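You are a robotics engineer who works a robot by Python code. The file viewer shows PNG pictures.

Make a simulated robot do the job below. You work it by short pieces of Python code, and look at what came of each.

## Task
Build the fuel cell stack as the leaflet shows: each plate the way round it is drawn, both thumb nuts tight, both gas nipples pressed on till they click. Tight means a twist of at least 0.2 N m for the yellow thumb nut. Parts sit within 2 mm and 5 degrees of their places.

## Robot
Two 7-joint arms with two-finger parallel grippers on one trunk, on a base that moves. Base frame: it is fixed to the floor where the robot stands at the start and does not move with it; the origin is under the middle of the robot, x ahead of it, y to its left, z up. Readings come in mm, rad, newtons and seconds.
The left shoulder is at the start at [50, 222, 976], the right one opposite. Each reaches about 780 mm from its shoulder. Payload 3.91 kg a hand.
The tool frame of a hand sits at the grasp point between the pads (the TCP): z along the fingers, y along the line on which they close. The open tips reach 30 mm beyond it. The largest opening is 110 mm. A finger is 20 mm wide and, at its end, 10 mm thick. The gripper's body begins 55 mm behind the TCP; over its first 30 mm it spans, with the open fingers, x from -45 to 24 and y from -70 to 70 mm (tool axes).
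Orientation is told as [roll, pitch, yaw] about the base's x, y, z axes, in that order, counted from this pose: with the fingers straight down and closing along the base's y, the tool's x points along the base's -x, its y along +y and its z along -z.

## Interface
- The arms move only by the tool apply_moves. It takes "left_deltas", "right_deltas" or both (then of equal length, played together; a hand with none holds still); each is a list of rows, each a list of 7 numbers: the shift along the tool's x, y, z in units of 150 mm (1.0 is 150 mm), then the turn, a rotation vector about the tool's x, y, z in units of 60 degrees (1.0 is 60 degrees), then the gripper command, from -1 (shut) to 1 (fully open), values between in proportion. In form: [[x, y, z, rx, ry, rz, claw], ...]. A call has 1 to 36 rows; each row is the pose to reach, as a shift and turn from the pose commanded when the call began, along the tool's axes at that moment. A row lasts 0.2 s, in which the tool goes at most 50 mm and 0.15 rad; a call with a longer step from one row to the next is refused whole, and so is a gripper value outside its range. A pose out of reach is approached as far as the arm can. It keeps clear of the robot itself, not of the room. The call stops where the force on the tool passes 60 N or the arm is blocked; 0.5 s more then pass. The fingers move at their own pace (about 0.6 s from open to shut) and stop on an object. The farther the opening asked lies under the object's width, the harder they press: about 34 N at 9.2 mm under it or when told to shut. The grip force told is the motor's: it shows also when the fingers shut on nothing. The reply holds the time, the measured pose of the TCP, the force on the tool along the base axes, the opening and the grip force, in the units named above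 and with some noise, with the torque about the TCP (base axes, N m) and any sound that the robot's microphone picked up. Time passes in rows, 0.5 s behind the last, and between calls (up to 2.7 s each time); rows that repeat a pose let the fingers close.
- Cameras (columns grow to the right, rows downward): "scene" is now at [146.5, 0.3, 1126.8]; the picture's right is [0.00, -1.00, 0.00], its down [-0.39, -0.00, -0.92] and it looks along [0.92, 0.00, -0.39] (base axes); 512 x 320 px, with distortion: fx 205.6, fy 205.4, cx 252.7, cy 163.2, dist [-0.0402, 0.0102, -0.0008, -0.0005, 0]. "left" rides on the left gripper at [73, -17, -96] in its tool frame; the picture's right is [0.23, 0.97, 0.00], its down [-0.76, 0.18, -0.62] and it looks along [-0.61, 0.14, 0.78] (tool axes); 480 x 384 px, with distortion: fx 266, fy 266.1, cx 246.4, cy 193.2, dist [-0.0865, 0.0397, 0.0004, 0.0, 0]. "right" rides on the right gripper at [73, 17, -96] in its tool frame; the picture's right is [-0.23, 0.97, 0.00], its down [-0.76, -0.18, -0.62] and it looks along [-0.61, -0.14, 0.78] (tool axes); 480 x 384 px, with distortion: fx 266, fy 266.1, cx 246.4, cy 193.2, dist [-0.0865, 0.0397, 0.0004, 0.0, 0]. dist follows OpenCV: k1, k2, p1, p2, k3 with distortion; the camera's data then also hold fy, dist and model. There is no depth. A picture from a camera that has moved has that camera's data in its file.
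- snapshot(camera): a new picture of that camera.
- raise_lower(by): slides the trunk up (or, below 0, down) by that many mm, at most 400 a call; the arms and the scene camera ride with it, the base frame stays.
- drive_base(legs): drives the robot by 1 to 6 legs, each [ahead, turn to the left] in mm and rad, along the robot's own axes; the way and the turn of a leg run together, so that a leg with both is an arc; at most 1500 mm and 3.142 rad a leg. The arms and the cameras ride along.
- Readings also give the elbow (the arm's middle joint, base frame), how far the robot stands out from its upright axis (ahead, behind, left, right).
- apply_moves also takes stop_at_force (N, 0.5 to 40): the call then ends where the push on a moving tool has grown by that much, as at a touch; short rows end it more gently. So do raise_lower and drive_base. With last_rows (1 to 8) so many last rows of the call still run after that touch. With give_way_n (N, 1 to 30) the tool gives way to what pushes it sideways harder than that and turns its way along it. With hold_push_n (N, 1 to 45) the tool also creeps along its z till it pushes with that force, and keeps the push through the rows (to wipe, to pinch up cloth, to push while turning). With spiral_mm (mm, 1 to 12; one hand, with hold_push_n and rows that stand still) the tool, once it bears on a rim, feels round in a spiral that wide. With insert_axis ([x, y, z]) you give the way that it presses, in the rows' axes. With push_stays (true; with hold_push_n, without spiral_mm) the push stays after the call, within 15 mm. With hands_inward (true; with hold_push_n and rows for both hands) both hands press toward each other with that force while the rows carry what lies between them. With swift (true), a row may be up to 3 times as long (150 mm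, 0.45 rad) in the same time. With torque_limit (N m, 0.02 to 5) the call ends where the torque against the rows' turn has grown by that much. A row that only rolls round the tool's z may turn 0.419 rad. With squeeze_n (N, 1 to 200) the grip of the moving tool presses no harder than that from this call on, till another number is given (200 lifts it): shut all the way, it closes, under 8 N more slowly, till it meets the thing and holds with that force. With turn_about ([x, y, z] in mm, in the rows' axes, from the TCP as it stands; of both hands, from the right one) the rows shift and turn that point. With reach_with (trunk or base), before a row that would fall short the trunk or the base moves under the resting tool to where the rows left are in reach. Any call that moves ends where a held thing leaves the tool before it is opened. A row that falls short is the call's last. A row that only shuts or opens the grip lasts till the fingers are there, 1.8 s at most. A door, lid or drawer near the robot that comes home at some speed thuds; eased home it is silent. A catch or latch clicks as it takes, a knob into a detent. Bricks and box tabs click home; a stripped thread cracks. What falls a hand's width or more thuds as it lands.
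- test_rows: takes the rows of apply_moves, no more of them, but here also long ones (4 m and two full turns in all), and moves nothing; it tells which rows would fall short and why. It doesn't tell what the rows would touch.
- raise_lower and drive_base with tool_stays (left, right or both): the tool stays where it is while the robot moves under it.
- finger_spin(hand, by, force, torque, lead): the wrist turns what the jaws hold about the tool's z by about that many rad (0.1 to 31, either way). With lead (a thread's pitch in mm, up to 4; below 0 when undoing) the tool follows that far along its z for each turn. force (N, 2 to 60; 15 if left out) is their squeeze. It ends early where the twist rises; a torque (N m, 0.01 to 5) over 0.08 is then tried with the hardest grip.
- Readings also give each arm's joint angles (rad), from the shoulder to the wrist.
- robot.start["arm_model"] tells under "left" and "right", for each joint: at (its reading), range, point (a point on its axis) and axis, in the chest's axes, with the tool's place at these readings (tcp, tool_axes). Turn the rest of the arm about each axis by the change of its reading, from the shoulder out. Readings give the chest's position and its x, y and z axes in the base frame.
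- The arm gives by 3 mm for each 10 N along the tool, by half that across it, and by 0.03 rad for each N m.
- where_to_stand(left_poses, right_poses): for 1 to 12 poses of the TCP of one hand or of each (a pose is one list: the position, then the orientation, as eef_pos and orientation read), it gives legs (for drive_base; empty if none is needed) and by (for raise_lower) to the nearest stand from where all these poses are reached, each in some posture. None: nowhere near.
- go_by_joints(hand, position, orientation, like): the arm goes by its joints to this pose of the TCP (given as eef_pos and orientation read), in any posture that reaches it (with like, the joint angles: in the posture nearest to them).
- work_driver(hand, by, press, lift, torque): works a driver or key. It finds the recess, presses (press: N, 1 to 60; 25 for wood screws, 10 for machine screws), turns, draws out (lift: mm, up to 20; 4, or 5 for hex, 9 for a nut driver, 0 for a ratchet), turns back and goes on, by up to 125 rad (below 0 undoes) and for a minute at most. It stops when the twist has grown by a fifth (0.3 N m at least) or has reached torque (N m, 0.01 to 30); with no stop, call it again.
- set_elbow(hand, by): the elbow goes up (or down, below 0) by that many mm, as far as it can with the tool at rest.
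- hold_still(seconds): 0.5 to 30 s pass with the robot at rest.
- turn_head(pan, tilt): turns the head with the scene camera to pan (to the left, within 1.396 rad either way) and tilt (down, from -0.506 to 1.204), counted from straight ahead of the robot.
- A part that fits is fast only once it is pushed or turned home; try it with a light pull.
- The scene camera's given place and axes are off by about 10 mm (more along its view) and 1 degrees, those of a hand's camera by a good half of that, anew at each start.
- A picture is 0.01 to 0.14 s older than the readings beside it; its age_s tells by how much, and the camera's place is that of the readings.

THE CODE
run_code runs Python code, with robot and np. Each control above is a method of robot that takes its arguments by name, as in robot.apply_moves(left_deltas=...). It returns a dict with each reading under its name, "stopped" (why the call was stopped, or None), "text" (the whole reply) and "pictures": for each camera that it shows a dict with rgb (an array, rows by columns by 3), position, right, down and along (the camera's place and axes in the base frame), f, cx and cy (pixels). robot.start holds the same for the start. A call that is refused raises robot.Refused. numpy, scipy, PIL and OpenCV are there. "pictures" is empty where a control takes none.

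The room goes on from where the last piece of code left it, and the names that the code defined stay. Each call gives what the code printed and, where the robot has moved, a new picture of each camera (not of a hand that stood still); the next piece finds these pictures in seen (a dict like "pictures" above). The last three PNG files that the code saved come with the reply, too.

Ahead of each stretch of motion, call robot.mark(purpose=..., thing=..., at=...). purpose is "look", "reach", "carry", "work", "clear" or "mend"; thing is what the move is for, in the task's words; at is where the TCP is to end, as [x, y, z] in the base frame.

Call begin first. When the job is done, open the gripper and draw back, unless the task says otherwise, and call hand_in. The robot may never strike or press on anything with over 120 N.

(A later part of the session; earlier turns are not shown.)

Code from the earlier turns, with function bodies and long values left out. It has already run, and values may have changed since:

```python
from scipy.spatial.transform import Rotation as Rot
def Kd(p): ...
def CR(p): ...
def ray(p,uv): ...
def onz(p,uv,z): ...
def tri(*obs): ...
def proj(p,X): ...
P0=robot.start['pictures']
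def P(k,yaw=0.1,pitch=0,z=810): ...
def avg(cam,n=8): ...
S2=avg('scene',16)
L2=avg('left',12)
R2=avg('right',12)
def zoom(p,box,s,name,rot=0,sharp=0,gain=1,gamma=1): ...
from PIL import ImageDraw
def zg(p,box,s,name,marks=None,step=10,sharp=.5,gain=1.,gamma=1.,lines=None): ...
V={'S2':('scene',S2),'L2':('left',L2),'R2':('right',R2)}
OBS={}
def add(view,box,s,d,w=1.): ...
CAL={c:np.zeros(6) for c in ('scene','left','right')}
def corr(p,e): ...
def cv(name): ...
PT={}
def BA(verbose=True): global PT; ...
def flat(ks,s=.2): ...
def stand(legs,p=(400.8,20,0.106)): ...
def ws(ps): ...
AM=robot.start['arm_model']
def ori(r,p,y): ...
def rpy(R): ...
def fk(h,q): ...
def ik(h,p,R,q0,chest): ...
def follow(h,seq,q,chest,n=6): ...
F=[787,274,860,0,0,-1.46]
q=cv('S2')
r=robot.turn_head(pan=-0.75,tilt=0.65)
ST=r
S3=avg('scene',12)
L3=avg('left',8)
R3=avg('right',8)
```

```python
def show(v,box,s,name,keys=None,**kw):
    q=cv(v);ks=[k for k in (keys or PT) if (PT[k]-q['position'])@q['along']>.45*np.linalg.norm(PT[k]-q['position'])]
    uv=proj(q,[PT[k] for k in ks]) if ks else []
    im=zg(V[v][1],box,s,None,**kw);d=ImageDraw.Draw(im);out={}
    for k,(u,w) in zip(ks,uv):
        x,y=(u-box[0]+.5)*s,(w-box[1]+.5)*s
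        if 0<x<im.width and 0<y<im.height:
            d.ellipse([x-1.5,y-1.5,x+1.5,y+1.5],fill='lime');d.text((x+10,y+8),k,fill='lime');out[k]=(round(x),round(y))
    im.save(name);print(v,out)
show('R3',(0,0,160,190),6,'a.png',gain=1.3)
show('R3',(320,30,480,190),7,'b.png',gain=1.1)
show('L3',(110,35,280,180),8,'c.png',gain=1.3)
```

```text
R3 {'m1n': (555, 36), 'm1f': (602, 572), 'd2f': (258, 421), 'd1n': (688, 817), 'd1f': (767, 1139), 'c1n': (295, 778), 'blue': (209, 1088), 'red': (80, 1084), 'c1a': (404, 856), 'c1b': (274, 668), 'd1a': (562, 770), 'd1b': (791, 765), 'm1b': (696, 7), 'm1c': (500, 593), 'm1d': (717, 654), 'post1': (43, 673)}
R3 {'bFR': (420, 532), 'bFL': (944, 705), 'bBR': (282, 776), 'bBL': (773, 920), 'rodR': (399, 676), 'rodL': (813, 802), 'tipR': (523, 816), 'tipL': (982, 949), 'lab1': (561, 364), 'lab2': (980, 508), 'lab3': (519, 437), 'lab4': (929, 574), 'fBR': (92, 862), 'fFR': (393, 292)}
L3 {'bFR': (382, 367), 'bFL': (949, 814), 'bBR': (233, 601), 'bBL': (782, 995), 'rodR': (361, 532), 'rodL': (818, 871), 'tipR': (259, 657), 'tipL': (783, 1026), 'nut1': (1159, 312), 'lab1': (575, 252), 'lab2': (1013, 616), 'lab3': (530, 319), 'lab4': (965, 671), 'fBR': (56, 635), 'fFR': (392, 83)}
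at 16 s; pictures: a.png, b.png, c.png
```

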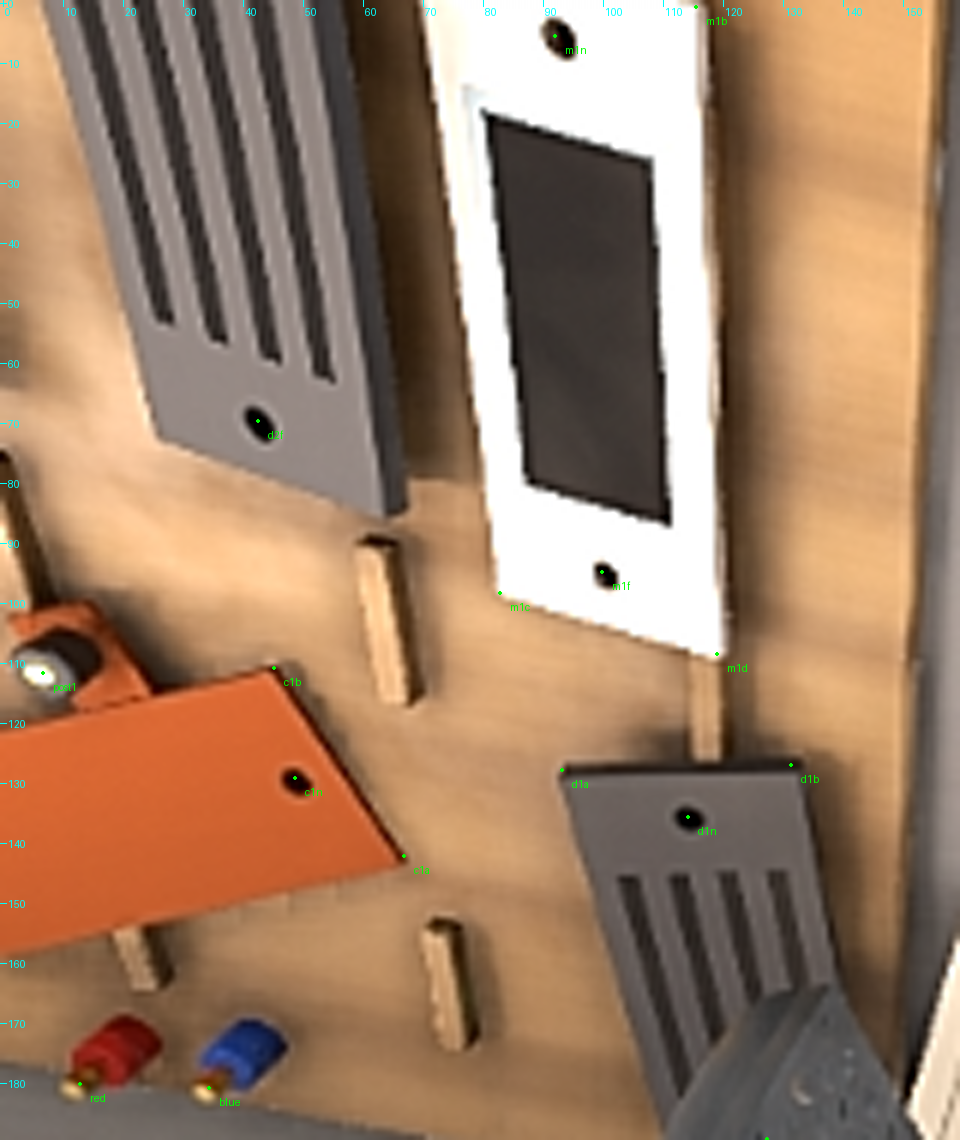

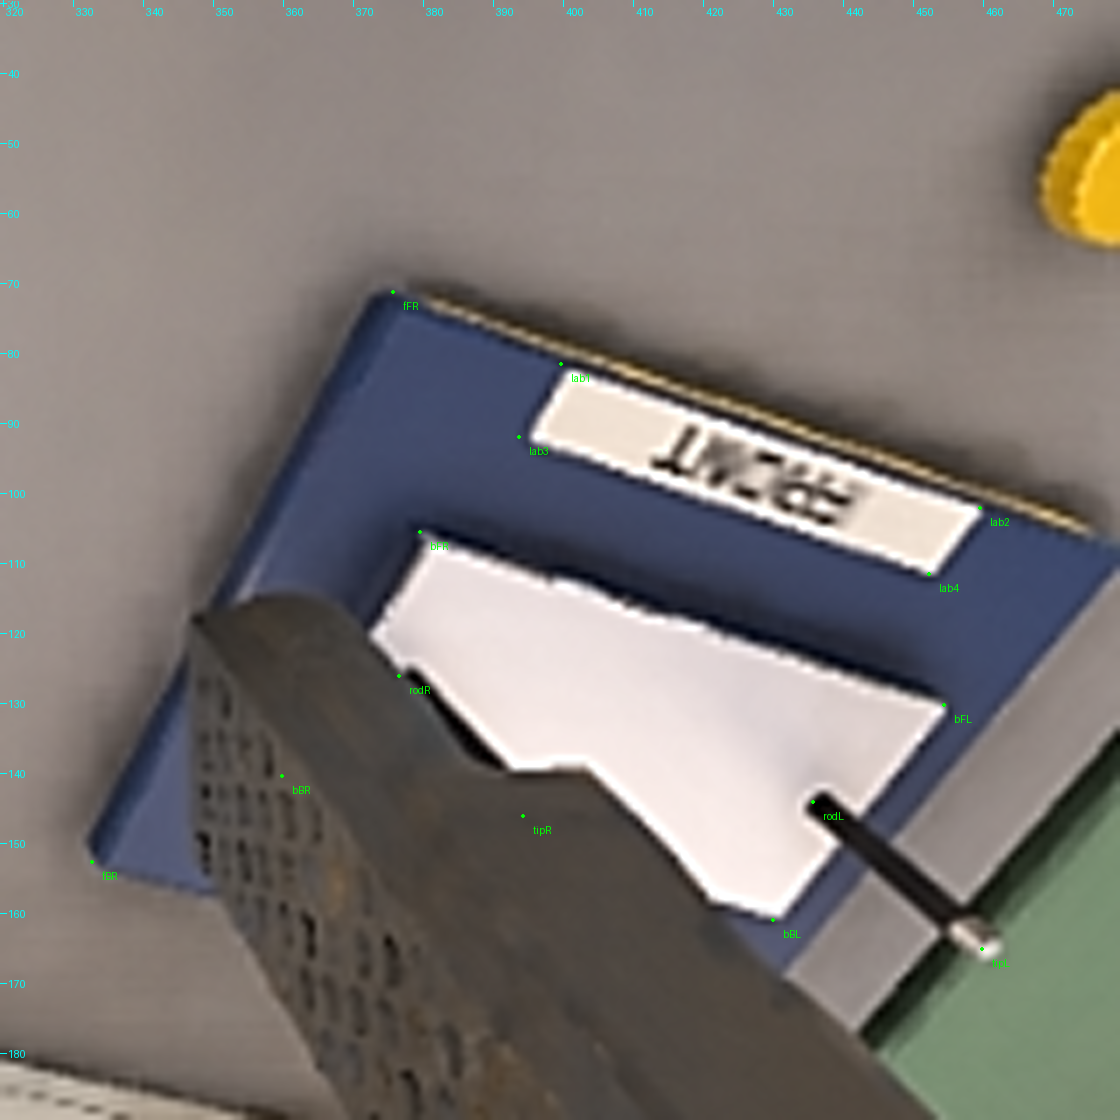

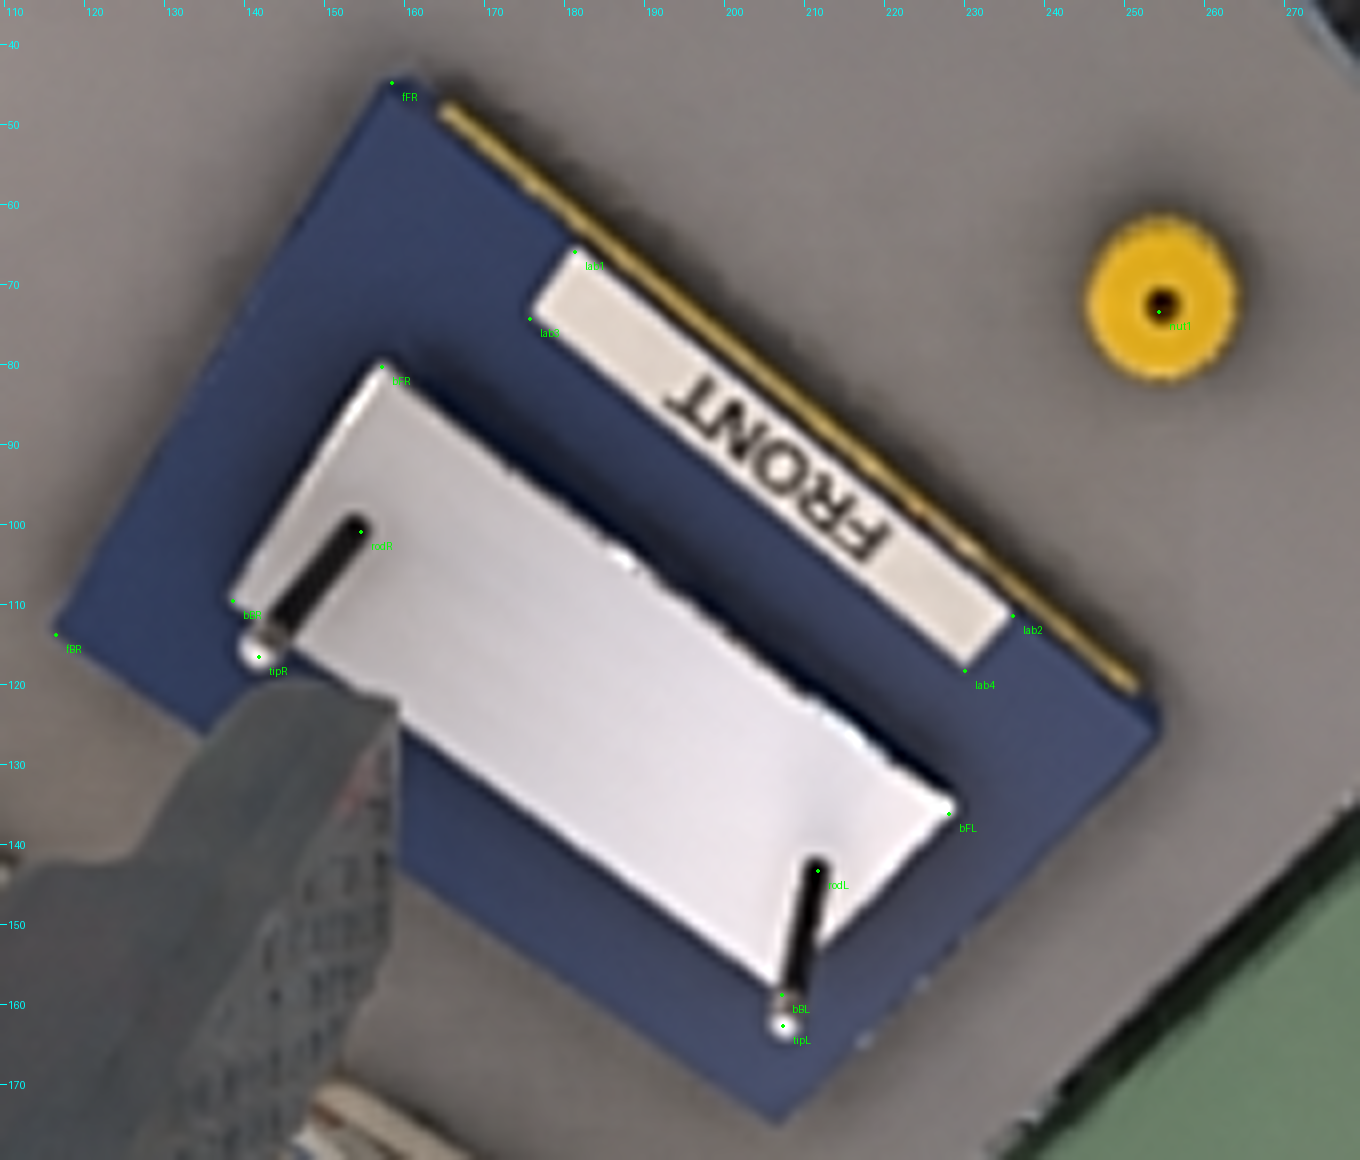

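```python
add('R3',(0,0),6,{'m1n':(559,38),'m1f':(605,575),'d2f':(260,424),'d1n':(689,818),'c1n':(296,781),'blue':(205,1092),'red':(76,1088),'c1a':(409,862),'c1b':(271,666),'d1a':(558,775),'d1b':(799,772),'m1c':(495,598),'m1d':(727,661),'post1':(39,675)})
add('R3',(320,30),7,{'bFR':(428,535),'bFL':(948,705),'bBL':(778,919),'rodL':(820,804),'tipL':(987,946),'lab1':(567,368),'lab2':(983,509),'lab3':(528,441),'lab4':(933,576),'fBR':(98,864),'fFR':(400,296)})
add('L3',(110,35),8,{'bFR':(380,362),'bFL':(957,806),'bBR':(229,599),'rodR':(355,529),'rodL':(816,870),'tipR':(257,650),'tipL':(784,1024),'nut1':(1162,304),'lab1':(575,246),'lab2':(1015,611),'lab3':(531,313),'lab4':(966,667),'fBR':(52,630)})
BA()
from scipy.interpolate import PchipInterpolator
from scipy.ndimage import gaussian_filter1d
GR={'left':110.,'right':110.}; YAW={'left':.609,'right':.609}
def pose(h,r=None):
    r=r or ST;o=np.array(r[h+'_orientation'],float)
    o[2]+=2*np.pi*np.round((YAW[h]-o[2])/2/np.pi)
    return np.r_[r[h+'_eef_pos'],o]
def path(h,wps,v=45.,w=.135,n=None,blend=.9):
    Pn=np.array([pose(h)]+[np.array(x,float) for x in wps])
    def cost(A): 
        Rr=Rot.from_euler('xyz',A[:,3:]);return np.maximum(np.linalg.norm(np.diff(A[:,:3],axis=0),axis=1)/v,(Rr[1:]*Rr[:-1].inv()).magnitude()/w)
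    D=np.concatenate([np.linspace(a,b,50,endpoint=False) for a,b in zip(Pn[:-1],Pn[1:])]+[Pn[-1:]])
    s=np.r_[0,np.cumsum(cost(D)+1e-9)];u=np.linspace(0,s[-1],400);D=np.array([np.interp(u,s,D[:,i]) for i in range(6)]).T
    if len(wps)>1 and blend:
        E=np.r_[2*D[0]-D[:0:-1],D,2*D[-1]-D[-2::-1]];D=gaussian_filter1d(E,min(90,blend/s[-1]*400),axis=0)[399:799]
    s=np.r_[0,np.cumsum(cost(D)+1e-9)];L=s[-1]
    prof=lambda n:np.minimum(1,np.minimum(np.arange(1,n+1),np.arange(n,0,-1))/2.5)
    if n is None:
        n=1
        while prof(n).sum()<L:n+=1
    c=np.cumsum(prof(n));c=c/c[-1]*L
    return np.array([np.interp(c,s,D[:,i]) for i in range(6)]).T
def torows(h,A,g):
    p=pose(h);R=ori(*p[3:]);g=np.broadcast_to(g,len(A))
    return [[float(x) for x in np.r_[R.T@(a[:3]-p[:3])/150,Rot.from_matrix(R.T@ori(*a[3:])).as_rotvec()/(np.pi/3),np.clip(gg/55-1,-1,1)]] for a,gg in zip(A,g)]
def rep(r,hs=('right',)):
    known=set(robot.start)
    for h in hs: print(h,'t',r['time'],pose(h,r),'F',r[h+'_ft_force'],'T',r[h+'_torque'],'w',r[h+'_width'],r[h+'_gripper_force'],'q',r[h+'_joint angles'],'el',r[h+'_elbow'])
    ex=[l for l in r['text'].split('\n') if l.split(':')[0] not in known]
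    print('  chest z',r['chest position'][2],'stopped',r['stopped'],ex)
def move(right=None,left=None,gr=None,gl=None,test=False,v=45.,w=.135,hold=0,blend=.9,**kw):
    global ST
    W_={h:x for h,x in (('right',right),('left',left)) if x is not None};g={'right':gr,'left':gl}
    n=max(len(path(h,x,v,w,blend=blend)) for h,x in W_.items())
    A={h:path(h,x,v,w,n,blend) for h,x in W_.items()}
    A={h:np.r_[a,np.repeat(a[-1:],hold,0)] for h,a in A.items()};n+=hold
    Gs={}
    for h in A:
        if g[h] is None: Gs[h]=np.full(n,GR[h])
        elif np.isscalar(g[h]): Gs[h]=np.where(np.arange(n)>=n//3,g[h],GR[h])
        else: Gs[h]=np.where(np.arange(n)>=g[h][1],g[h][0],GR[h])
    for i in range(0,n,36):
        rows={h+'_deltas':torows(h,A[h][i:i+36],Gs[h][i:i+36]) for h in A}
        if test: print(n,'rows',robot.test_rows(**({h+'_deltas':torows(h,A[h][::-1][::1+(n-1)//36][::-1],Gs[h][-1]) for h in A}))['text']);return
        ST=robot.apply_moves(**rows,**kw)
        for h in A: YAW[h]=A[h][i:i+36][-1,5];GR[h]=Gs[h][i:i+36][-1]
        rep(ST,list(A))
        if ST['stopped']:break
    return ST
c=(PT['c1n']+PT['c1f'])/2;d=PT['c1f']-PT['c1n'];y1=np.arctan2(d[1],d[0]);print(c,y1)
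WR=[[900,-220,980,0,0,-.3],[c[0],c[1],850,0,0,y1]];WL=[[625,315,950,0,-.45,.1],[635,320,845,0,-.83,-.34]]
move(WR,WL,gr=80,test=True)
```

```text
scene [ 2.279 14.42  -0.128] [-12.763  -6.678  -9.203] sd [1.688 4.024 2.513] [4.903 5.322 4.167]
left [ -2.711   2.683 -10.771] [ 7.205  3.054 -0.408] sd [2.928 3.048 3.438] [4.625 4.863 4.719]
right [-1.866 -3.634  3.117] [-4.724 -3.429  2.459] sd [2.87  2.671 3.18 ] [3.81  4.391 4.62 ]
S2 rms 0.28 [ 0.003  0.015 -0.   ] [-0.118 -0.065 -0.088] []
L2 rms 0.27 [-0.042 -0.022 -0.182] [ 1.045 -0.299 -0.271] []
R2 rms 0.30 [ 0.112  0.082 -0.055] [-1.125 -0.14   0.237] [('fFR', np.float64(1.0))]
L3 rms 0.32 [0.028 0.036 0.142] [-0.781  0.406  0.257] []
R3 rms 0.28 [-0.123 -0.102  0.072] [ 0.937  0.022 -0.151] []
bFR [763.8 202.5 763.7] [3.8 3.6 9.8]
bFL [749.7 335.  763.7] [3.7 6.5 9.8]
bBR [820.8 209.4 763.7] [5.  3.8 9.8]
bBL [806.4 341.3 763.7] [4.9 6.7 9.8]
rodR [791.4 218.3 763.8] [4.4 3.9 9.8]
rodL [779.2 326.2 763.8] [4.3 6.3 9.8]
tipR [791.3 218.3 824.1] [4.4 3.9 8.5]
tipL [779.2 326.2 824.1] [4.3 6.3 8.5]
nut1 [655.6 292.  752.8] [ 2.1  5.5 10.1]
lab1 [726.7 213.8 752.1] [ 3.   3.8 10.1]
lab2 [715.2 316.5 752.1] [ 3.   6.  10.1]
lab3 [741.5 215.9 752.1] [ 3.4  3.8 10.1]
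lab4 [730.1 318.3 752.1] [ 3.3  6.1 10.1]
fBR [860.  188.6 751.3] [ 5.9  3.5 10.2]
fFR [728.8 174.2 751.3] [ 3.   3.  10.1]
m1n [ 789.8 -186.5  755. ] [ 4.5  6.1 10. ]
m1f [ 896.9 -171.6  755.9] [ 6.9  6.  10.1]
d2n [ 778.5 -255.5  761. ] [4.4 7.7 9.9]
d2f [ 886.3 -244.4  761.1] [6.7 7.6 9.9]
d3n [ 791.6 -345.   760.9] [4.9 9.9 9.9]
d3f [ 899.1 -333.7  761.1] [7.2 9.7 9.9]
m2l [ 818.3 -423.7  757.2] [ 5.8 12.1 10.3]
d1n [ 949.9 -144.3  764.1] [ 8.2  5.5 10. ]
d1f [1052.2 -114.2  762.5] [11.4  5.1 10.6]
c1n [ 982.1 -246.9  754.1] [ 9.2  7.9 10.3]
c1f [1037.8 -339.1  765.6] [11.6 10.8 10.8]
c2n [ 949.7 -429.5  753.8] [ 9.2 12.8 10.8]
tpn [ 963.9 -530.2  763.8] [10.  15.8 10.8]
trayFL [ 744.4 -122.5  743.2] [ 3.5  4.6 10.3]
blue [1082.7 -267.7  772.9] [12.1  8.8 10.3]
red [1095.3 -303.6  772.7] [12.5  9.7 10.3]
c1a [ 999.3 -221.2  751. ] [ 9.7  7.4 10.5]
c1b [ 950.6 -250.1  754.4] [ 8.4  8.  10.3]
c1c [1072.6 -337.7  760.9] [12.8 10.9 11.1]
c2a [ 944.9 -459.9  752.6] [ 9.2 13.7 10.9]
c2b [ 937.8 -411.6  746. ] [ 8.9 12.3 10.9]
d1a [ 946.6 -174.9  767.5] [8.2 6.1 9.9]
d1b [ 930.  -121.3  759. ] [ 7.7  4.9 10.1]
d1c [1073.5 -137.8  764.5] [12.1  5.7 10.6]
m1a [ 781.4 -215.3  750.6] [ 4.5  6.8 10.2]
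m1b [ 774.9 -160.3  756.1] [ 4.2  5.5 10.1]
m1c [ 914.5 -198.3  750.3] [ 7.4  6.6 10.3]
m1d [ 906.2 -141.5  759.9] [ 7.2  5.3 10. ]
post1 [ 960.  -290.8  773.8] [8.7 8.9 9.9]
[1009.966 -292.97   759.855] -1.0272078927348052
14 rows left hand would fall short: row 12, 13, 14 (row 12: joint 7 at its end (1 is at the shoulder); short by 14.0 mm and 0.07 rad; another posture of the arm reaches the last pose; with reach_with the robot looks for a place from which the rows are in reach)
right hand would fall short: row 9 (row 9: joint 1, 6 at its end (1 is at the shoulder); short by 22.0 mm and 0.087 rad; another posture of the arm reaches the last pose; with reach_with the robot looks for a place from which the rows are in reach)
at 16 s; pictures: scene
```

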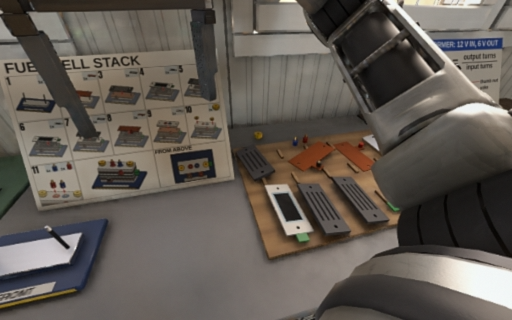

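```python
WR=[[840,-170,900,0,0,-.2],[c[0],c[1],850,0,0,y1]]
move(WR,gr=80,test=True)
for WL in ([[635,265,845,0,-.8,.0]],[[635,290,845,0,-.8,-.15]],[[635,250,845,0,-.8,.1]],[[640,225,845,0,-.8,.25]]):
    move(left=WL,test=True)
    follow('left',[('s',pose('left')),('e',WL[-1])],np.array(ST['left_joint angles']),(445.8,-73.7,.608,976))
```

```text
14 rows every row is in reach
10 rows left hand would fall short: row 8, 9, 10 (row 8: joint 4 at its end (1 is at the shoulder); short by 19.0 mm and 0.087 rad; the last pose is in reach with the trunk moved by -150.0 mm; with reach_with the robot looks for a place from which the rows are in reach)
e [ 1.65  1.36 -1.63  2.5  -1.97  0.9  -2.47] err 29.1 worst 29.1 [263. 419. 982.]
10 rows every row is in reach
e [ 1.58  1.49 -1.58  2.5  -1.82  0.81 -2.79] err 0.0 worst 0.0 [227. 404. 976.]
9 rows left hand would fall short: row 7, 8, 9 (row 7: joint 4 at its end (1 is at the shoulder); short by 23.0 mm and 0.105 rad; the last pose is in reach with the trunk moved by -150.0 mm; with reach_with the robot looks for a place from which the rows are in reach)
e [ 1.71  1.24 -1.67  2.5  -2.05  1.01 -2.24] err 45.0 worst 45.0 [297. 429. 990.]
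9 rows left hand would fall short: row 7, 8, 9 (row 7: joint 4 at its end (1 is at the shoulder); short by 27.0 mm and 0.105 rad; the last pose is in reach with the trunk moved by -150.0 mm; with reach_with the robot looks for a place from which the rows are in reach)
e [ 1.79  0.95 -1.72  2.5  -2.15  1.24 -1.82] err 57.9 worst 57.9 [ 379.  432. 1015.]
at 16 s; pictures: scene
```

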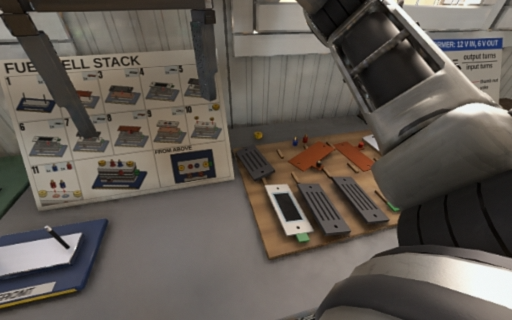

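```python
robot.mark(purpose='reach',thing='copper plate with the black post',at=[float(c[0]),float(c[1]),850])
move(WR,[[635,292,845,0,-.8,-.15]],gr=80)
def snap(cam,name,n=8):
    p=avg(cam,n);V[name]=(cam,p);p['tcp']={h:pose(h) for h in ('left','right')};return p
snap('right','R4');snap('left','L4')
show('R4',(0,0,480,300),3,'a.png',gain=1.1)
show('L4',(160,110,400,250),6,'b.png',gain=1.3)
```

```text
right t 19.4 [1010.1   -293.1    850.8      0.002    0.      -1.03 ] F [-0.5, 0.1, 0.1] T [-0.01, 0.02, -0.01] w 79.9 0.0 q [1.843, 1.616, -1.621, 1.752, -1.543, 1.787, -1.365] el [790.1, -468.9, 975.5]
left t 19.4 [635.5   291.5   844.9    -0.003  -0.801  -0.147] F [-0.2, 0.0, -0.4] T [-0.03, 0.02, 0.01] w 110.2 0.1 q [1.667, 1.492, -1.663, 2.489, -1.801, 0.796, -2.803] el [229.1, 401.1, 976.9]
  chest z 976.8 stopped None ["left joints allow a turn about the tool's z of: [0.175, -5.76]", "right joints allow a turn about the tool's z of: [4.363, -1.571]"]
R4 {'d3f': (266, 386), 'm2l': (14, 573), 'c1n': (685, 109), 'c1f': (791, 550), 'c2n': (447, 673), 'tpn': (458, 865), 'blue': (1085, 376), 'red': (1051, 515), 'c1b': (530, 76), 'c1c': (906, 566), 'c2a': (429, 725), 'c2b': (422, 611), 'post1': (524, 310)}
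L4 {'bFR': (89, 22), 'bFL': (872, 118), 'bBR': (191, 141), 'bBL': (836, 226), 'rodR': (207, 96), 'rodL': (786, 169), 'tipR': (143, 407), 'tipL': (736, 497), 'fBR': (146, 134)}
at 19 s; pictures: scene, right, left, a.png, b.png
```

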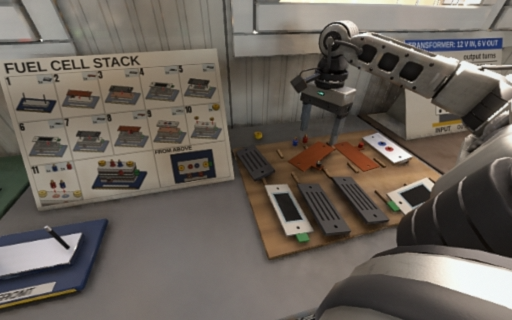

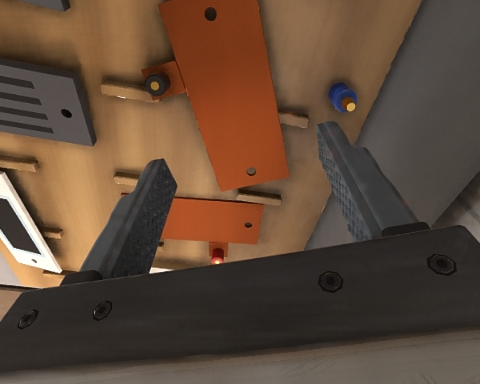

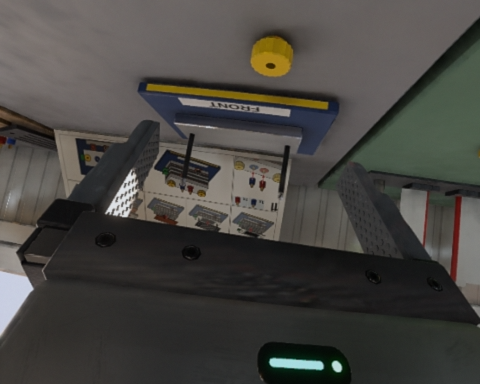

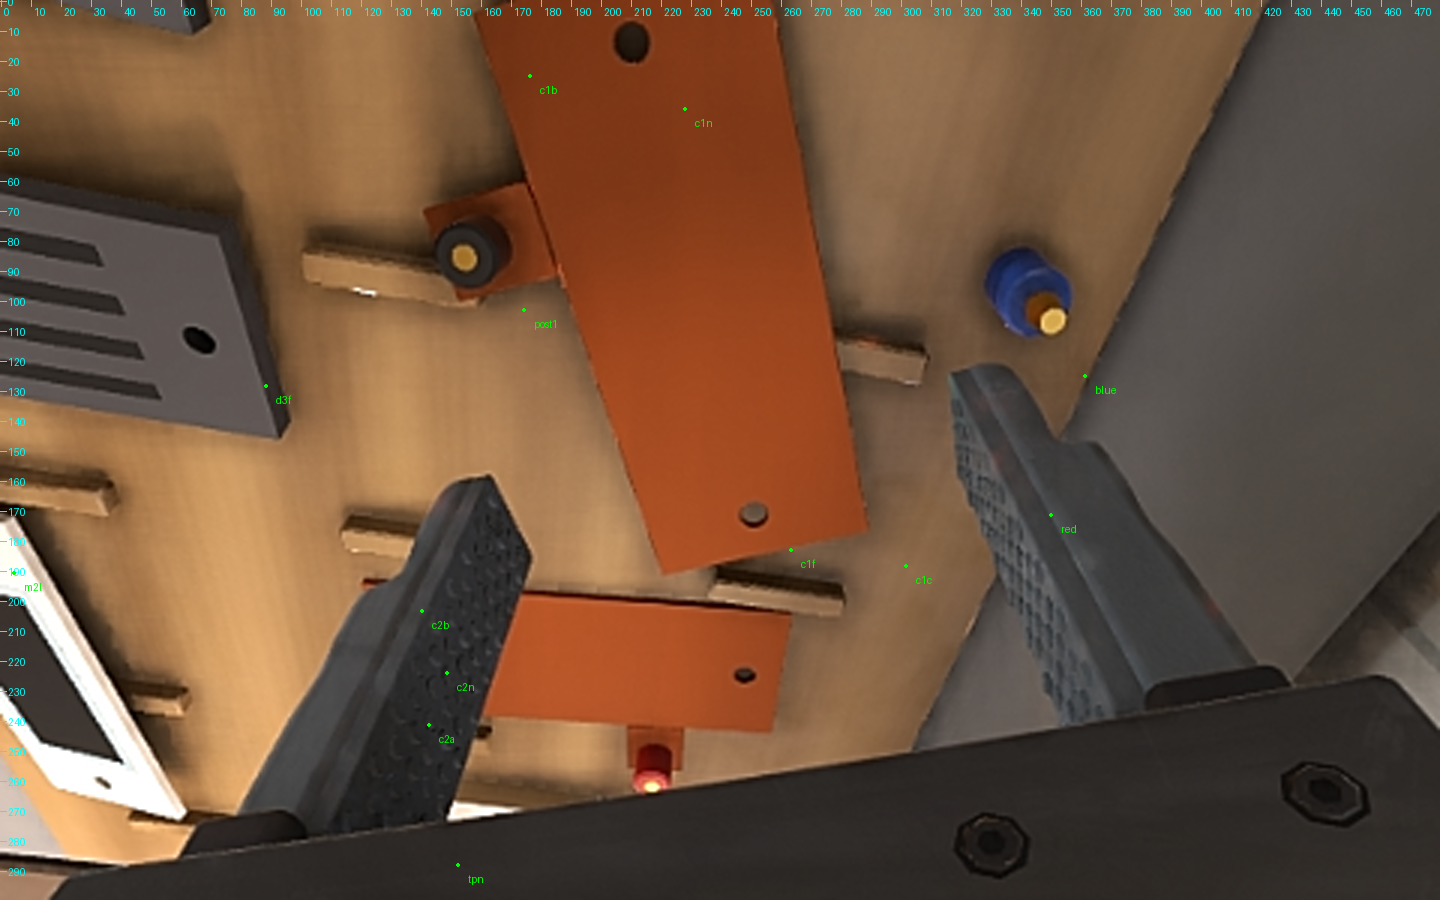

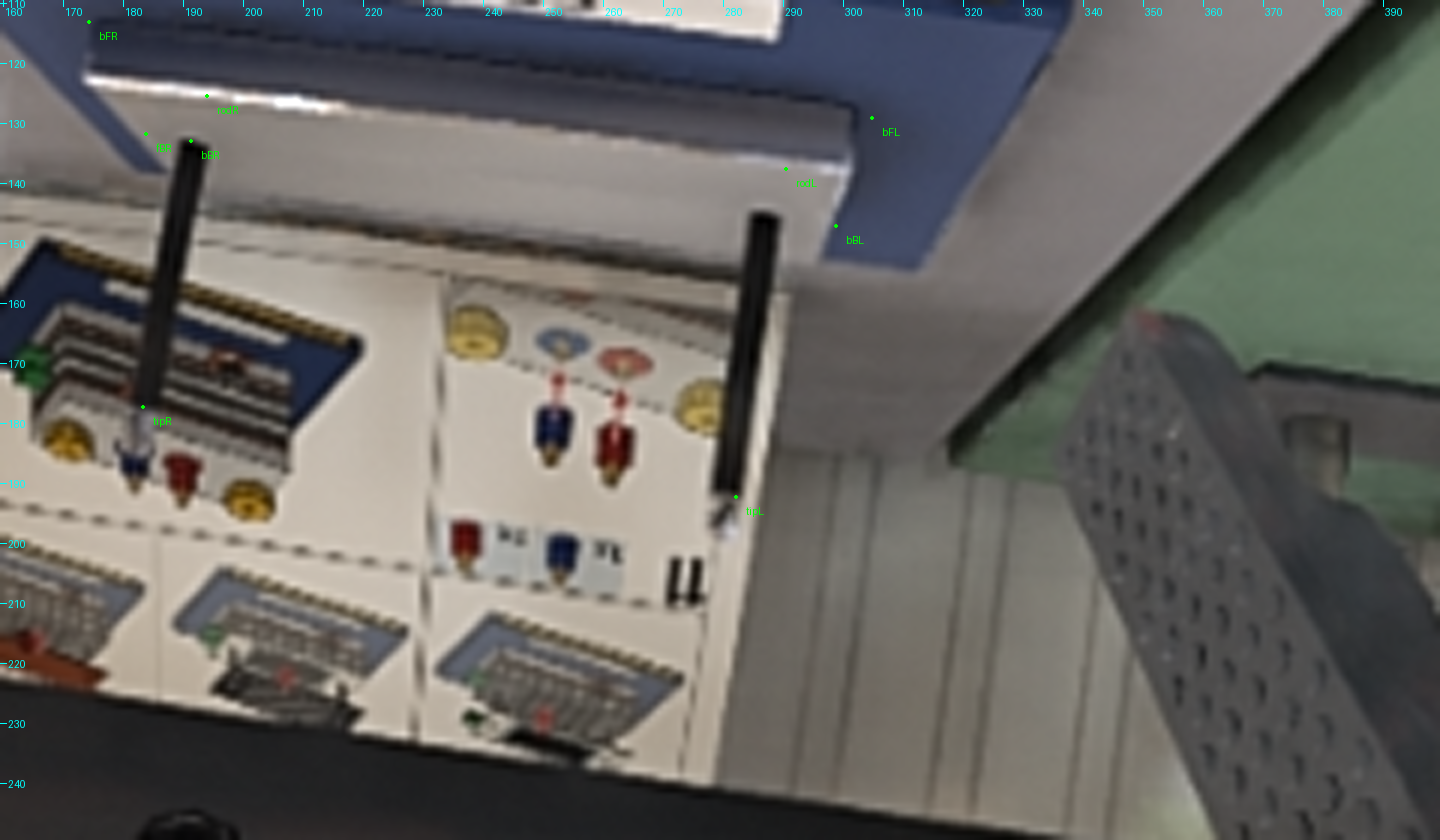

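```python
add('R4',(0,0),3,{'d3f':(199,340),'c1n':(632,43),'c1f':(753.5,514),'c2f':(744.5,675),'blue':(1053,321),'c1c':(869,530),'c1d':(663,575),'post1':(464,258),'c2b':(362,583)})
add('L4',(160,110),6,{'bFR':(83,77),'bFL':(853,172),'rodR':(192,145),'rodL':(765,215),'lab4':(779,42)})
add('L4',(160,110),6,{'tipL':(724,530)},w=.5)
add('L4',(0,0),1,{'nut1':(270.7,66.3)},w=.6)
def camtool(p,h):
    t=p['tcp'][h];R=ori(*t[3:]);return R.T@(p['position']-t[:3]),R.T@CR(p)
NOM={}
for h,v in (('right','R4'),('left','L4')):
    a,B=camtool(V[v][1],h);print(a,B)
    q=dict(V[v][1]);q['position']=a;q['right'],q['down'],q['along']=B.T;NOM[h]=q
def tc(h): return corr(NOM[h],CAL[h])
BA()
q=tc('right')
def ony(q,uv,y):
    o,v=ray(q,uv);return o+v*(y-o[1])/v[1]
for uv in [(347,117.7),(137.5,163.5),(315.5,124.2),(162.8,157.5),(153.3,189.9),(176.5,184.5)]: print(onz(q,uv,30))
snap('scene','S4',10)
show('S4',(225,100,450,265),6,'a.png',gain=1.3)
show('S4',(0,205,130,320),8,'b.png',gain=1.3)
show('L4',(120,25,380,205),5,'c.png',gain=1.5)
```

```text
[ 73.755  18.    -93.964] [[-0.227 -0.762 -0.606]
 [ 0.974 -0.178 -0.14 ]
 [-0.002 -0.622  0.783]]
[ 72.662 -16.757 -96.755] [[ 0.229 -0.763 -0.605]
 [ 0.974  0.179  0.142]
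 [ 0.    -0.621  0.784]]
scene [ 2.337 10.272  2.254] [-15.516  -9.05   -2.937] sd [1.405 2.082 1.951] [3.941 2.699 2.868]
left [ -6.514   2.879 -13.159] [5.232 4.953 5.924] sd [1.615 2.007 1.962] [3.77  3.615 2.412]
right [ 0.446 -1.75   3.389] [0.309 0.096 7.645] sd [1.227 1.493 1.867] [2.968 2.287 2.51 ]
S2 rms 0.30 [0.003 0.012 0.003] [-0.138 -0.087 -0.029] []
L2 rms 0.25 [ 0.031 -0.099 -0.163] [ 1.844  0.307 -0.046] []
R2 rms 0.33 [ 0.184 -0.057 -0.04 ] [0.014 0.371 0.143] []
L3 rms 0.31 [-0.04   0.088  0.154] [-1.378 -0.264 -0.299] []
R3 rms 0.30 [-0.201 -0.06   0.089] [ 0.449 -0.508  0.53 ] []
R4 rms 0.10 [ 0.017  0.108 -0.03 ] [-0.452  0.136 -0.426] []
L4 rms 0.54 [-0.019  0.025 -0.03 ] [-0.144  0.124  0.547] [('tipL', np.float64(1.2))]
bFR [761.4 200.6 774.7] [0.9 1.3 1.4]
bFL [748.2 330.4 774.7] [1.2 1.8 1.3]
bBR [816.9 207.  774.8] [0.9 1.5 1.4]
bBL [803.5 336.1 774.8] [1.1 1.9 1.4]
rodR [788.3 215.5 775. ] [0.9 1.4 1.3]
rodL [777.2 321.4 774.8] [1.1 1.8 1.3]
tipR [788.3 215.4 833.8] [0.9 1.4 1.6]
tipL [777.2 321.4 833.1] [1.1 1.8 1.5]
nut1 [656.1 288.4 764.5] [1.3 1.5 1.4]
lab1 [725.1 211.7 763.6] [1.  1.3 1.3]
lab2 [714.3 312.1 763.6] [1.2 1.7 1.3]
lab3 [739.6 213.6 763.7] [1.  1.4 1.3]
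lab4 [728.9 313.7 763.7] [1.2 1.7 1.3]
fBR [855.1 186.6 762.5] [1.  1.5 1.6]
fFR [727.1 173.  762.7] [0.9 1.3 1.5]
m1n [ 785.8 -178.5  764.2] [0.8 1.2 2.4]
m1f [ 890.1 -164.2  764.7] [1.5 1.3 2.9]
d2n [ 775.1 -246.1  769.1] [0.9 1.2 2.4]
d2f [ 879.8 -235.2  769.2] [1.  1.1 2.4]
d3n [ 787.5 -333.   768.9] [1.  1.4 2.4]
d3f [ 891.6 -321.   769.1] [0.9 0.8 2.2]
m2l [ 813.2 -409.3  764.8] [1.9 3.3 3.7]
d1n [ 941.7 -137.7  772.7] [2.  1.3 3. ]
d1f [1041.1 -108.6  771.1] [4.6 1.5 4.2]
c1n [ 973.1 -237.7  762. ] [1.  0.8 2.2]
c1f [1026.3 -326.6  773.1] [1.2 1.2 2.5]
c2n [ 940.2 -414.2  761.8] [3.7 4.3 4.5]
c2f [1046.2 -395.6  758.6] [1.4 1.8 2.8]
tpn [ 953.5 -511.5  771.1] [4.2 5.8 4.8]
trayFL [ 741.9 -116.3  752.7] [1.  1.1 2.7]
blue [1068.6 -257.   781.7] [1.4 1.1 2.6]
red [1081.9 -292.4  780.3] [4.1 2.8 4. ]
c1a [ 989.2 -212.5  759.6] [2.8 1.9 3.6]
c1b [ 941.9 -240.5  763. ] [2.2 1.9 3.4]
c1c [1057.1 -323.7  770.8] [1.4 1.4 2.7]
c1d [1009.1 -351.6  774. ] [1.2 1.4 2.6]
c2a [ 935.5 -443.6  760.5] [3.7 4.6 4.6]
c2b [ 926.  -393.6  757.8] [1.1 1.  2.3]
d1a [ 938.4 -167.5  775.9] [2.  1.4 3.1]
d1b [ 922.4 -115.3  767.9] [1.9 1.2 3. ]
d1c [1061.5 -131.5  772.9] [5.1 1.7 4.5]
m1a [ 777.8 -206.7  759.4] [1.2 1.5 3. ]
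m1b [ 771.6 -153.3  765. ] [1.2 1.3 2.9]
m1c [ 907.  -190.1  759.3] [1.7 1.4 3. ]
m1d [ 899.3 -134.9  768.7] [1.7 1.3 2.9]
post1 [ 951.3 -280.7  781.3] [1.  0.8 2.2]
[13.395 54.427 30.   ]
[ 13.513 -55.106  30.   ]
[13.43  39.245 30.   ]
[ 13.593 -40.229  30.   ]
[ -5.013 -54.652  30.   ]
[ -4.631 -40.035  30.   ]
S4 {'m1n': (435, 761), 'm1f': (315, 528), 'd2n': (659, 754), 'd2f': (509, 520), 'd3n': (893, 689), 'd3f': (710, 477), 'm2l': (1045, 612), 'd1n': (223, 429), 'd1f': (125, 299), 'c1n': (438, 381), 'c1f': (589, 278), 'c2n': (854, 394), 'tpn': (1043, 340), 'trayFL': (263, 941), 'blue': (422, 226), 'red': (483, 210), 'c1a': (371, 368), 'c1b': (467, 425), 'c1c': (558, 248), 'c2a': (921, 397), 'c2b': (825, 426), 'd1a': (298, 422), 'd1b': (174, 476), 'd1c': (168, 268), 'm1a': (528, 781), 'm1b': (368, 809), 'm1c': (370, 501), 'm1d': (234, 510), 'post1': (560, 368), 'c2f': (699, 270), 'c1d': (656, 292)}
S4 {'bFR': (562, 453), 'bBR': (668, 215), 'rodR': (557, 336), 'tipR': (382, 169), 'lab1': (424, 681), 'lab3': (460, 600), 'fBR': (856, 102), 'fFR': (652, 645)}
L4 {'bFR': (268, 489), 'bFL': (910, 568), 'bBR': (350, 578), 'bBL': (881, 648), 'rodR': (362, 545), 'rodL': (839, 605), 'tipR': (312, 801), 'tipL': (800, 872), 'nut1': (753, 206), 'lab1': (289, 363), 'lab2': (856, 424), 'lab3': (317, 401), 'lab4': (850, 460), 'fBR': (313, 568), 'fFR': (86, 334)}
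at 19 s; pictures: a.png, b.png, c.png
```

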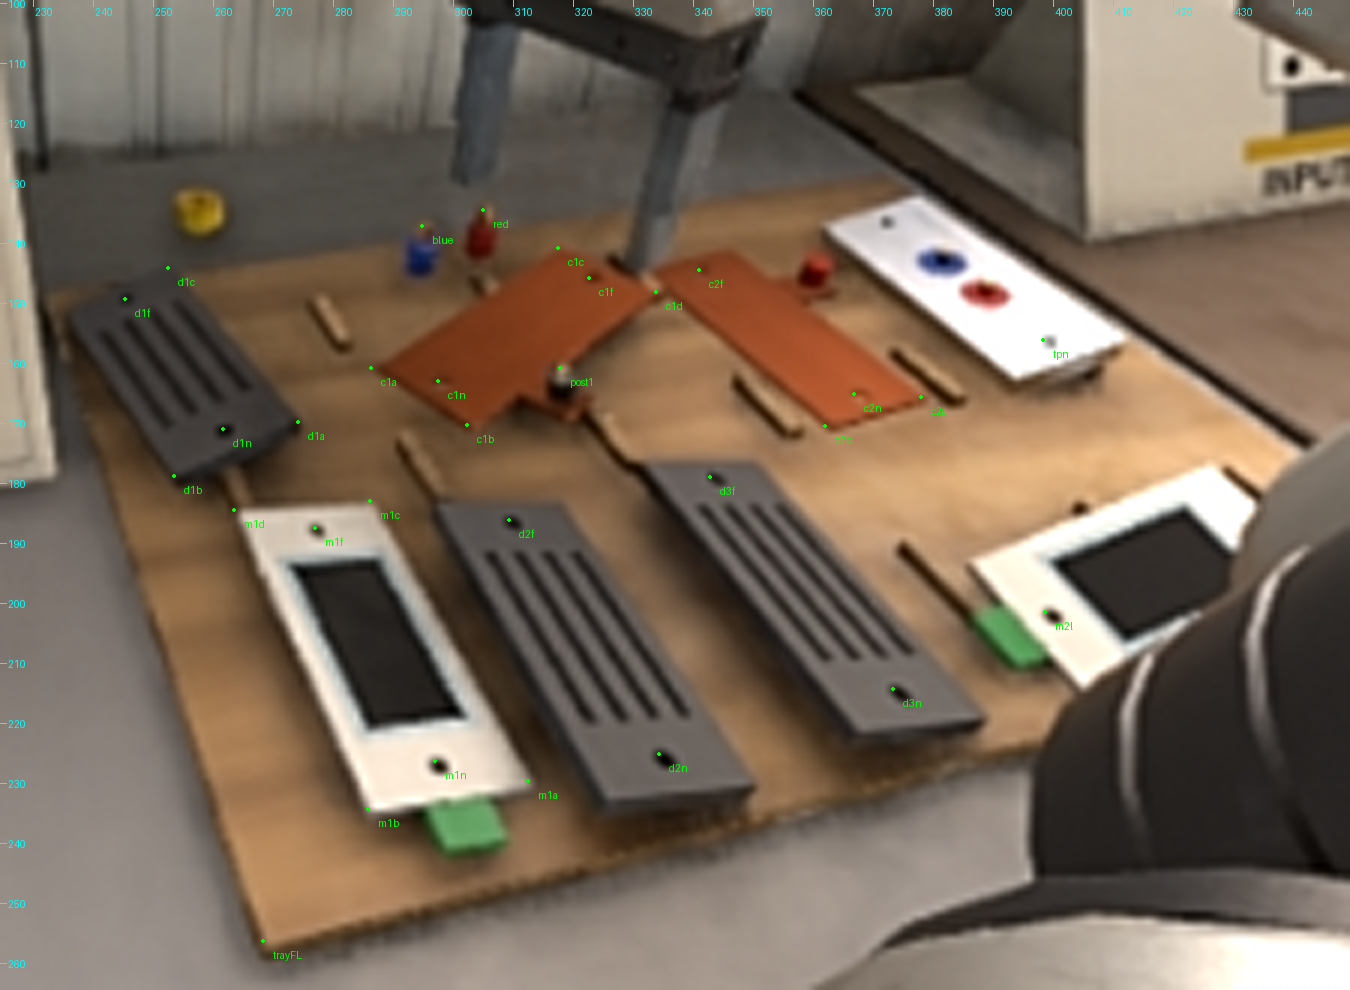

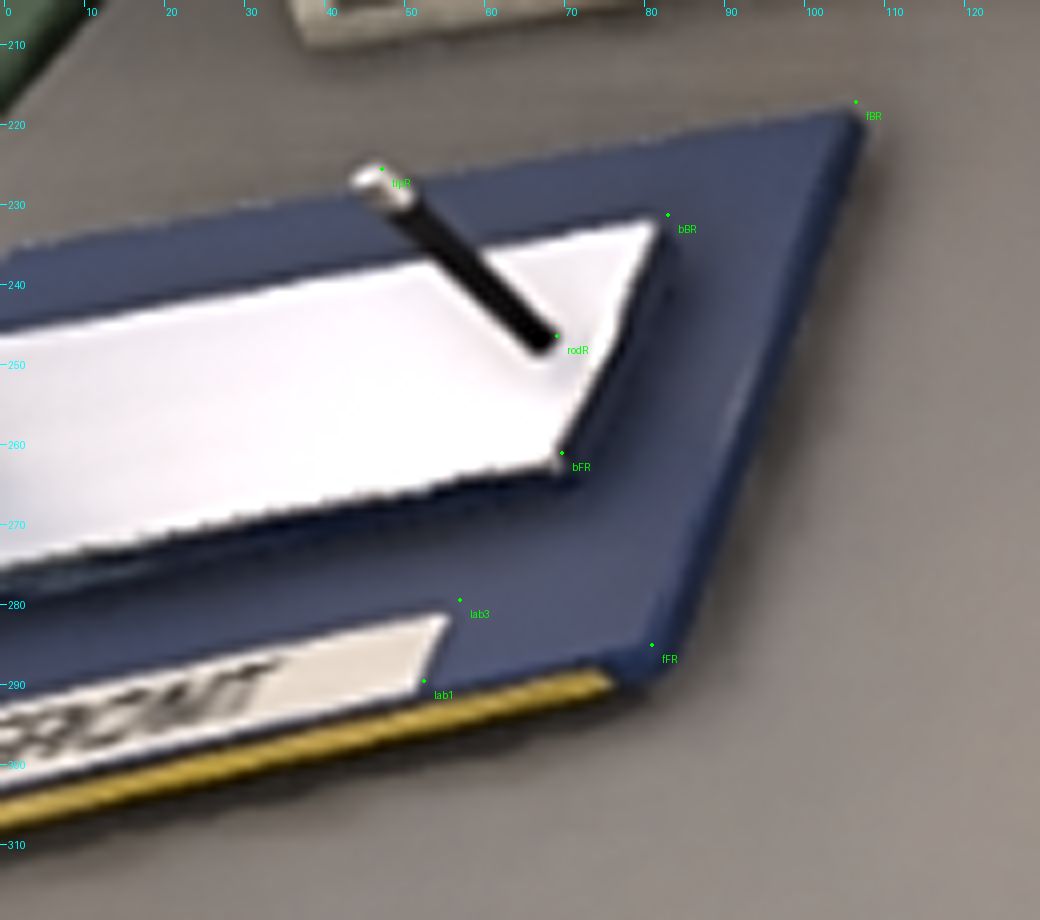

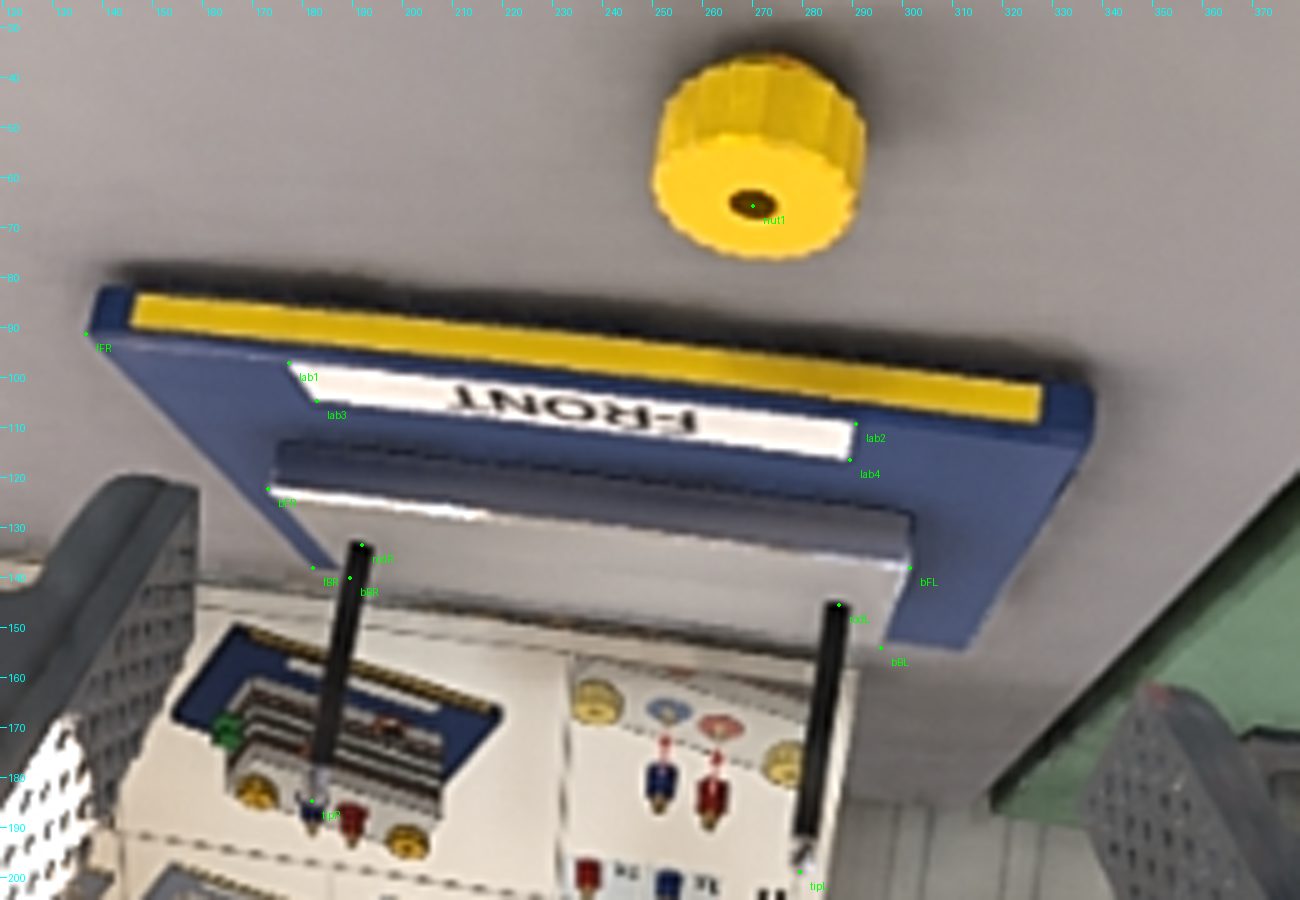

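```python
for i in range(4):
    p=robot.snapshot(camera='right')['pictures']['right'];print(p['position'],p['right'],p['along'],p['age_s'])
p=ST['pictures'].get('right');print(p['position'],p['right'],p['along'],p['age_s'],pose('right'))
p['tcp']={'right':pose('right')};print(camtool(p,'right')[0])
p=seen['right'];print(p['position'],V['R4'][1]['position'])
for h in ('left','right'):
    p=dict(P0[h]);p['tcp']={h:np.r_[robot.start[h+'_eef_pos'],robot.start[h+'_orientation']]};print(camtool(p,h))
zg(V['R4'][1],(110,110,390,270),5,'a.png',gain=1.5)
zg(S2,(300,20,512,170),6,'b.png',gain=2)
```

```text
[ 987.4 -220.7  944.8] [0.952 0.307 0.004] [ 0.194 -0.591 -0.783] 0.12
[ 987.4 -220.7  944.8] [0.952 0.307 0.004] [ 0.194 -0.591 -0.783] 0.12
[ 987.4 -220.7  944.8] [0.952 0.307 0.004] [ 0.194 -0.591 -0.783] 0.12
[ 987.4 -220.7  944.8] [0.952 0.307 0.004] [ 0.194 -0.591 -0.783] 0.12
Traceback (most recent call last):
  File "code21", line 4, in <module>
    p=ST['pictures'].get('right');print(p['position'],p['right'],p['along'],p['age_s'],pose('right'))
                                        ~^^^^^^^^^^^^
TypeError: 'NoneType' object is not subscriptable
at 19 s; pictures: none, as the robot has not moved
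```

```python
p=seen['right'];print(p['position'],V['R4'][1]['position'],np.abs(p['rgb']-V['R4'][1]['rgb']).mean(),list(p['right']))
for h in ('left','right'):
    p=dict(P0[h]);p['tcp']={h:np.r_[robot.start[h+'_eef_pos'],robot.start[h+'_orientation']]};print(camtool(p,h))
for p,h,t in ((R2,'right',[730.4,-70.6,1034.9,.002,.002,.105]),(R3,'right',[778.4,3.8,1036.4,.003,-.001,.609]),(L2,'left',[750.1,224.6,1051.6,0,.001,.107]),(L3,'left',[652.5,271.5,1051.2,.001,-.003,.609])):
    p['tcp']={h:np.array(t)};print(h,camtool(p,h)[0])
for h in ('left','right'):
    a,B,_=fk(h,ST[h+'_joint angles']);Rc=np.array(ST['chest axes']).T;print(Rc@a+ST['chest position'],rpy(Rc@B),pose(h))
zg(V['R4'][1],(110,110,390,270),5,'a.png',gain=1.5)
zg(S2,(300,20,512,170),6,'b.png',gain=2)
```

```text
[ 987.4 -220.7  944.8] [ 987.4 -220.7  944.8] 3.559430157696759 [np.float64(0.9516), np.float64(0.3072), np.float64(0.0036)]
(array([ 72.071, -16.344, -96.872]), array([[ 0.229, -0.762, -0.606],
       [ 0.973,  0.179,  0.143],
       [-0.   , -0.623,  0.783]]))
(array([ 71.385,  18.571, -96.871]), array([[-0.228, -0.761, -0.608],
       [ 0.974, -0.179, -0.141],
       [-0.002, -0.624,  0.782]]))
right [ 72.924  18.012 -95.619]
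right [ 70.874  18.448 -95.116]
left [ 73.539 -16.149 -94.527]
left [ 73.175 -16.087 -97.036]
[635.411 293.1   845.667] [-0.004 -0.799 -0.146] [635.5   291.5   844.9    -0.003  -0.801  -0.147]
[1009.791 -291.475  851.187] [ 0.004  0.    -1.029] [1010.1   -293.1    850.8      0.002    0.      -1.03 ]
at 19 s; pictures: a.png, b.png
```

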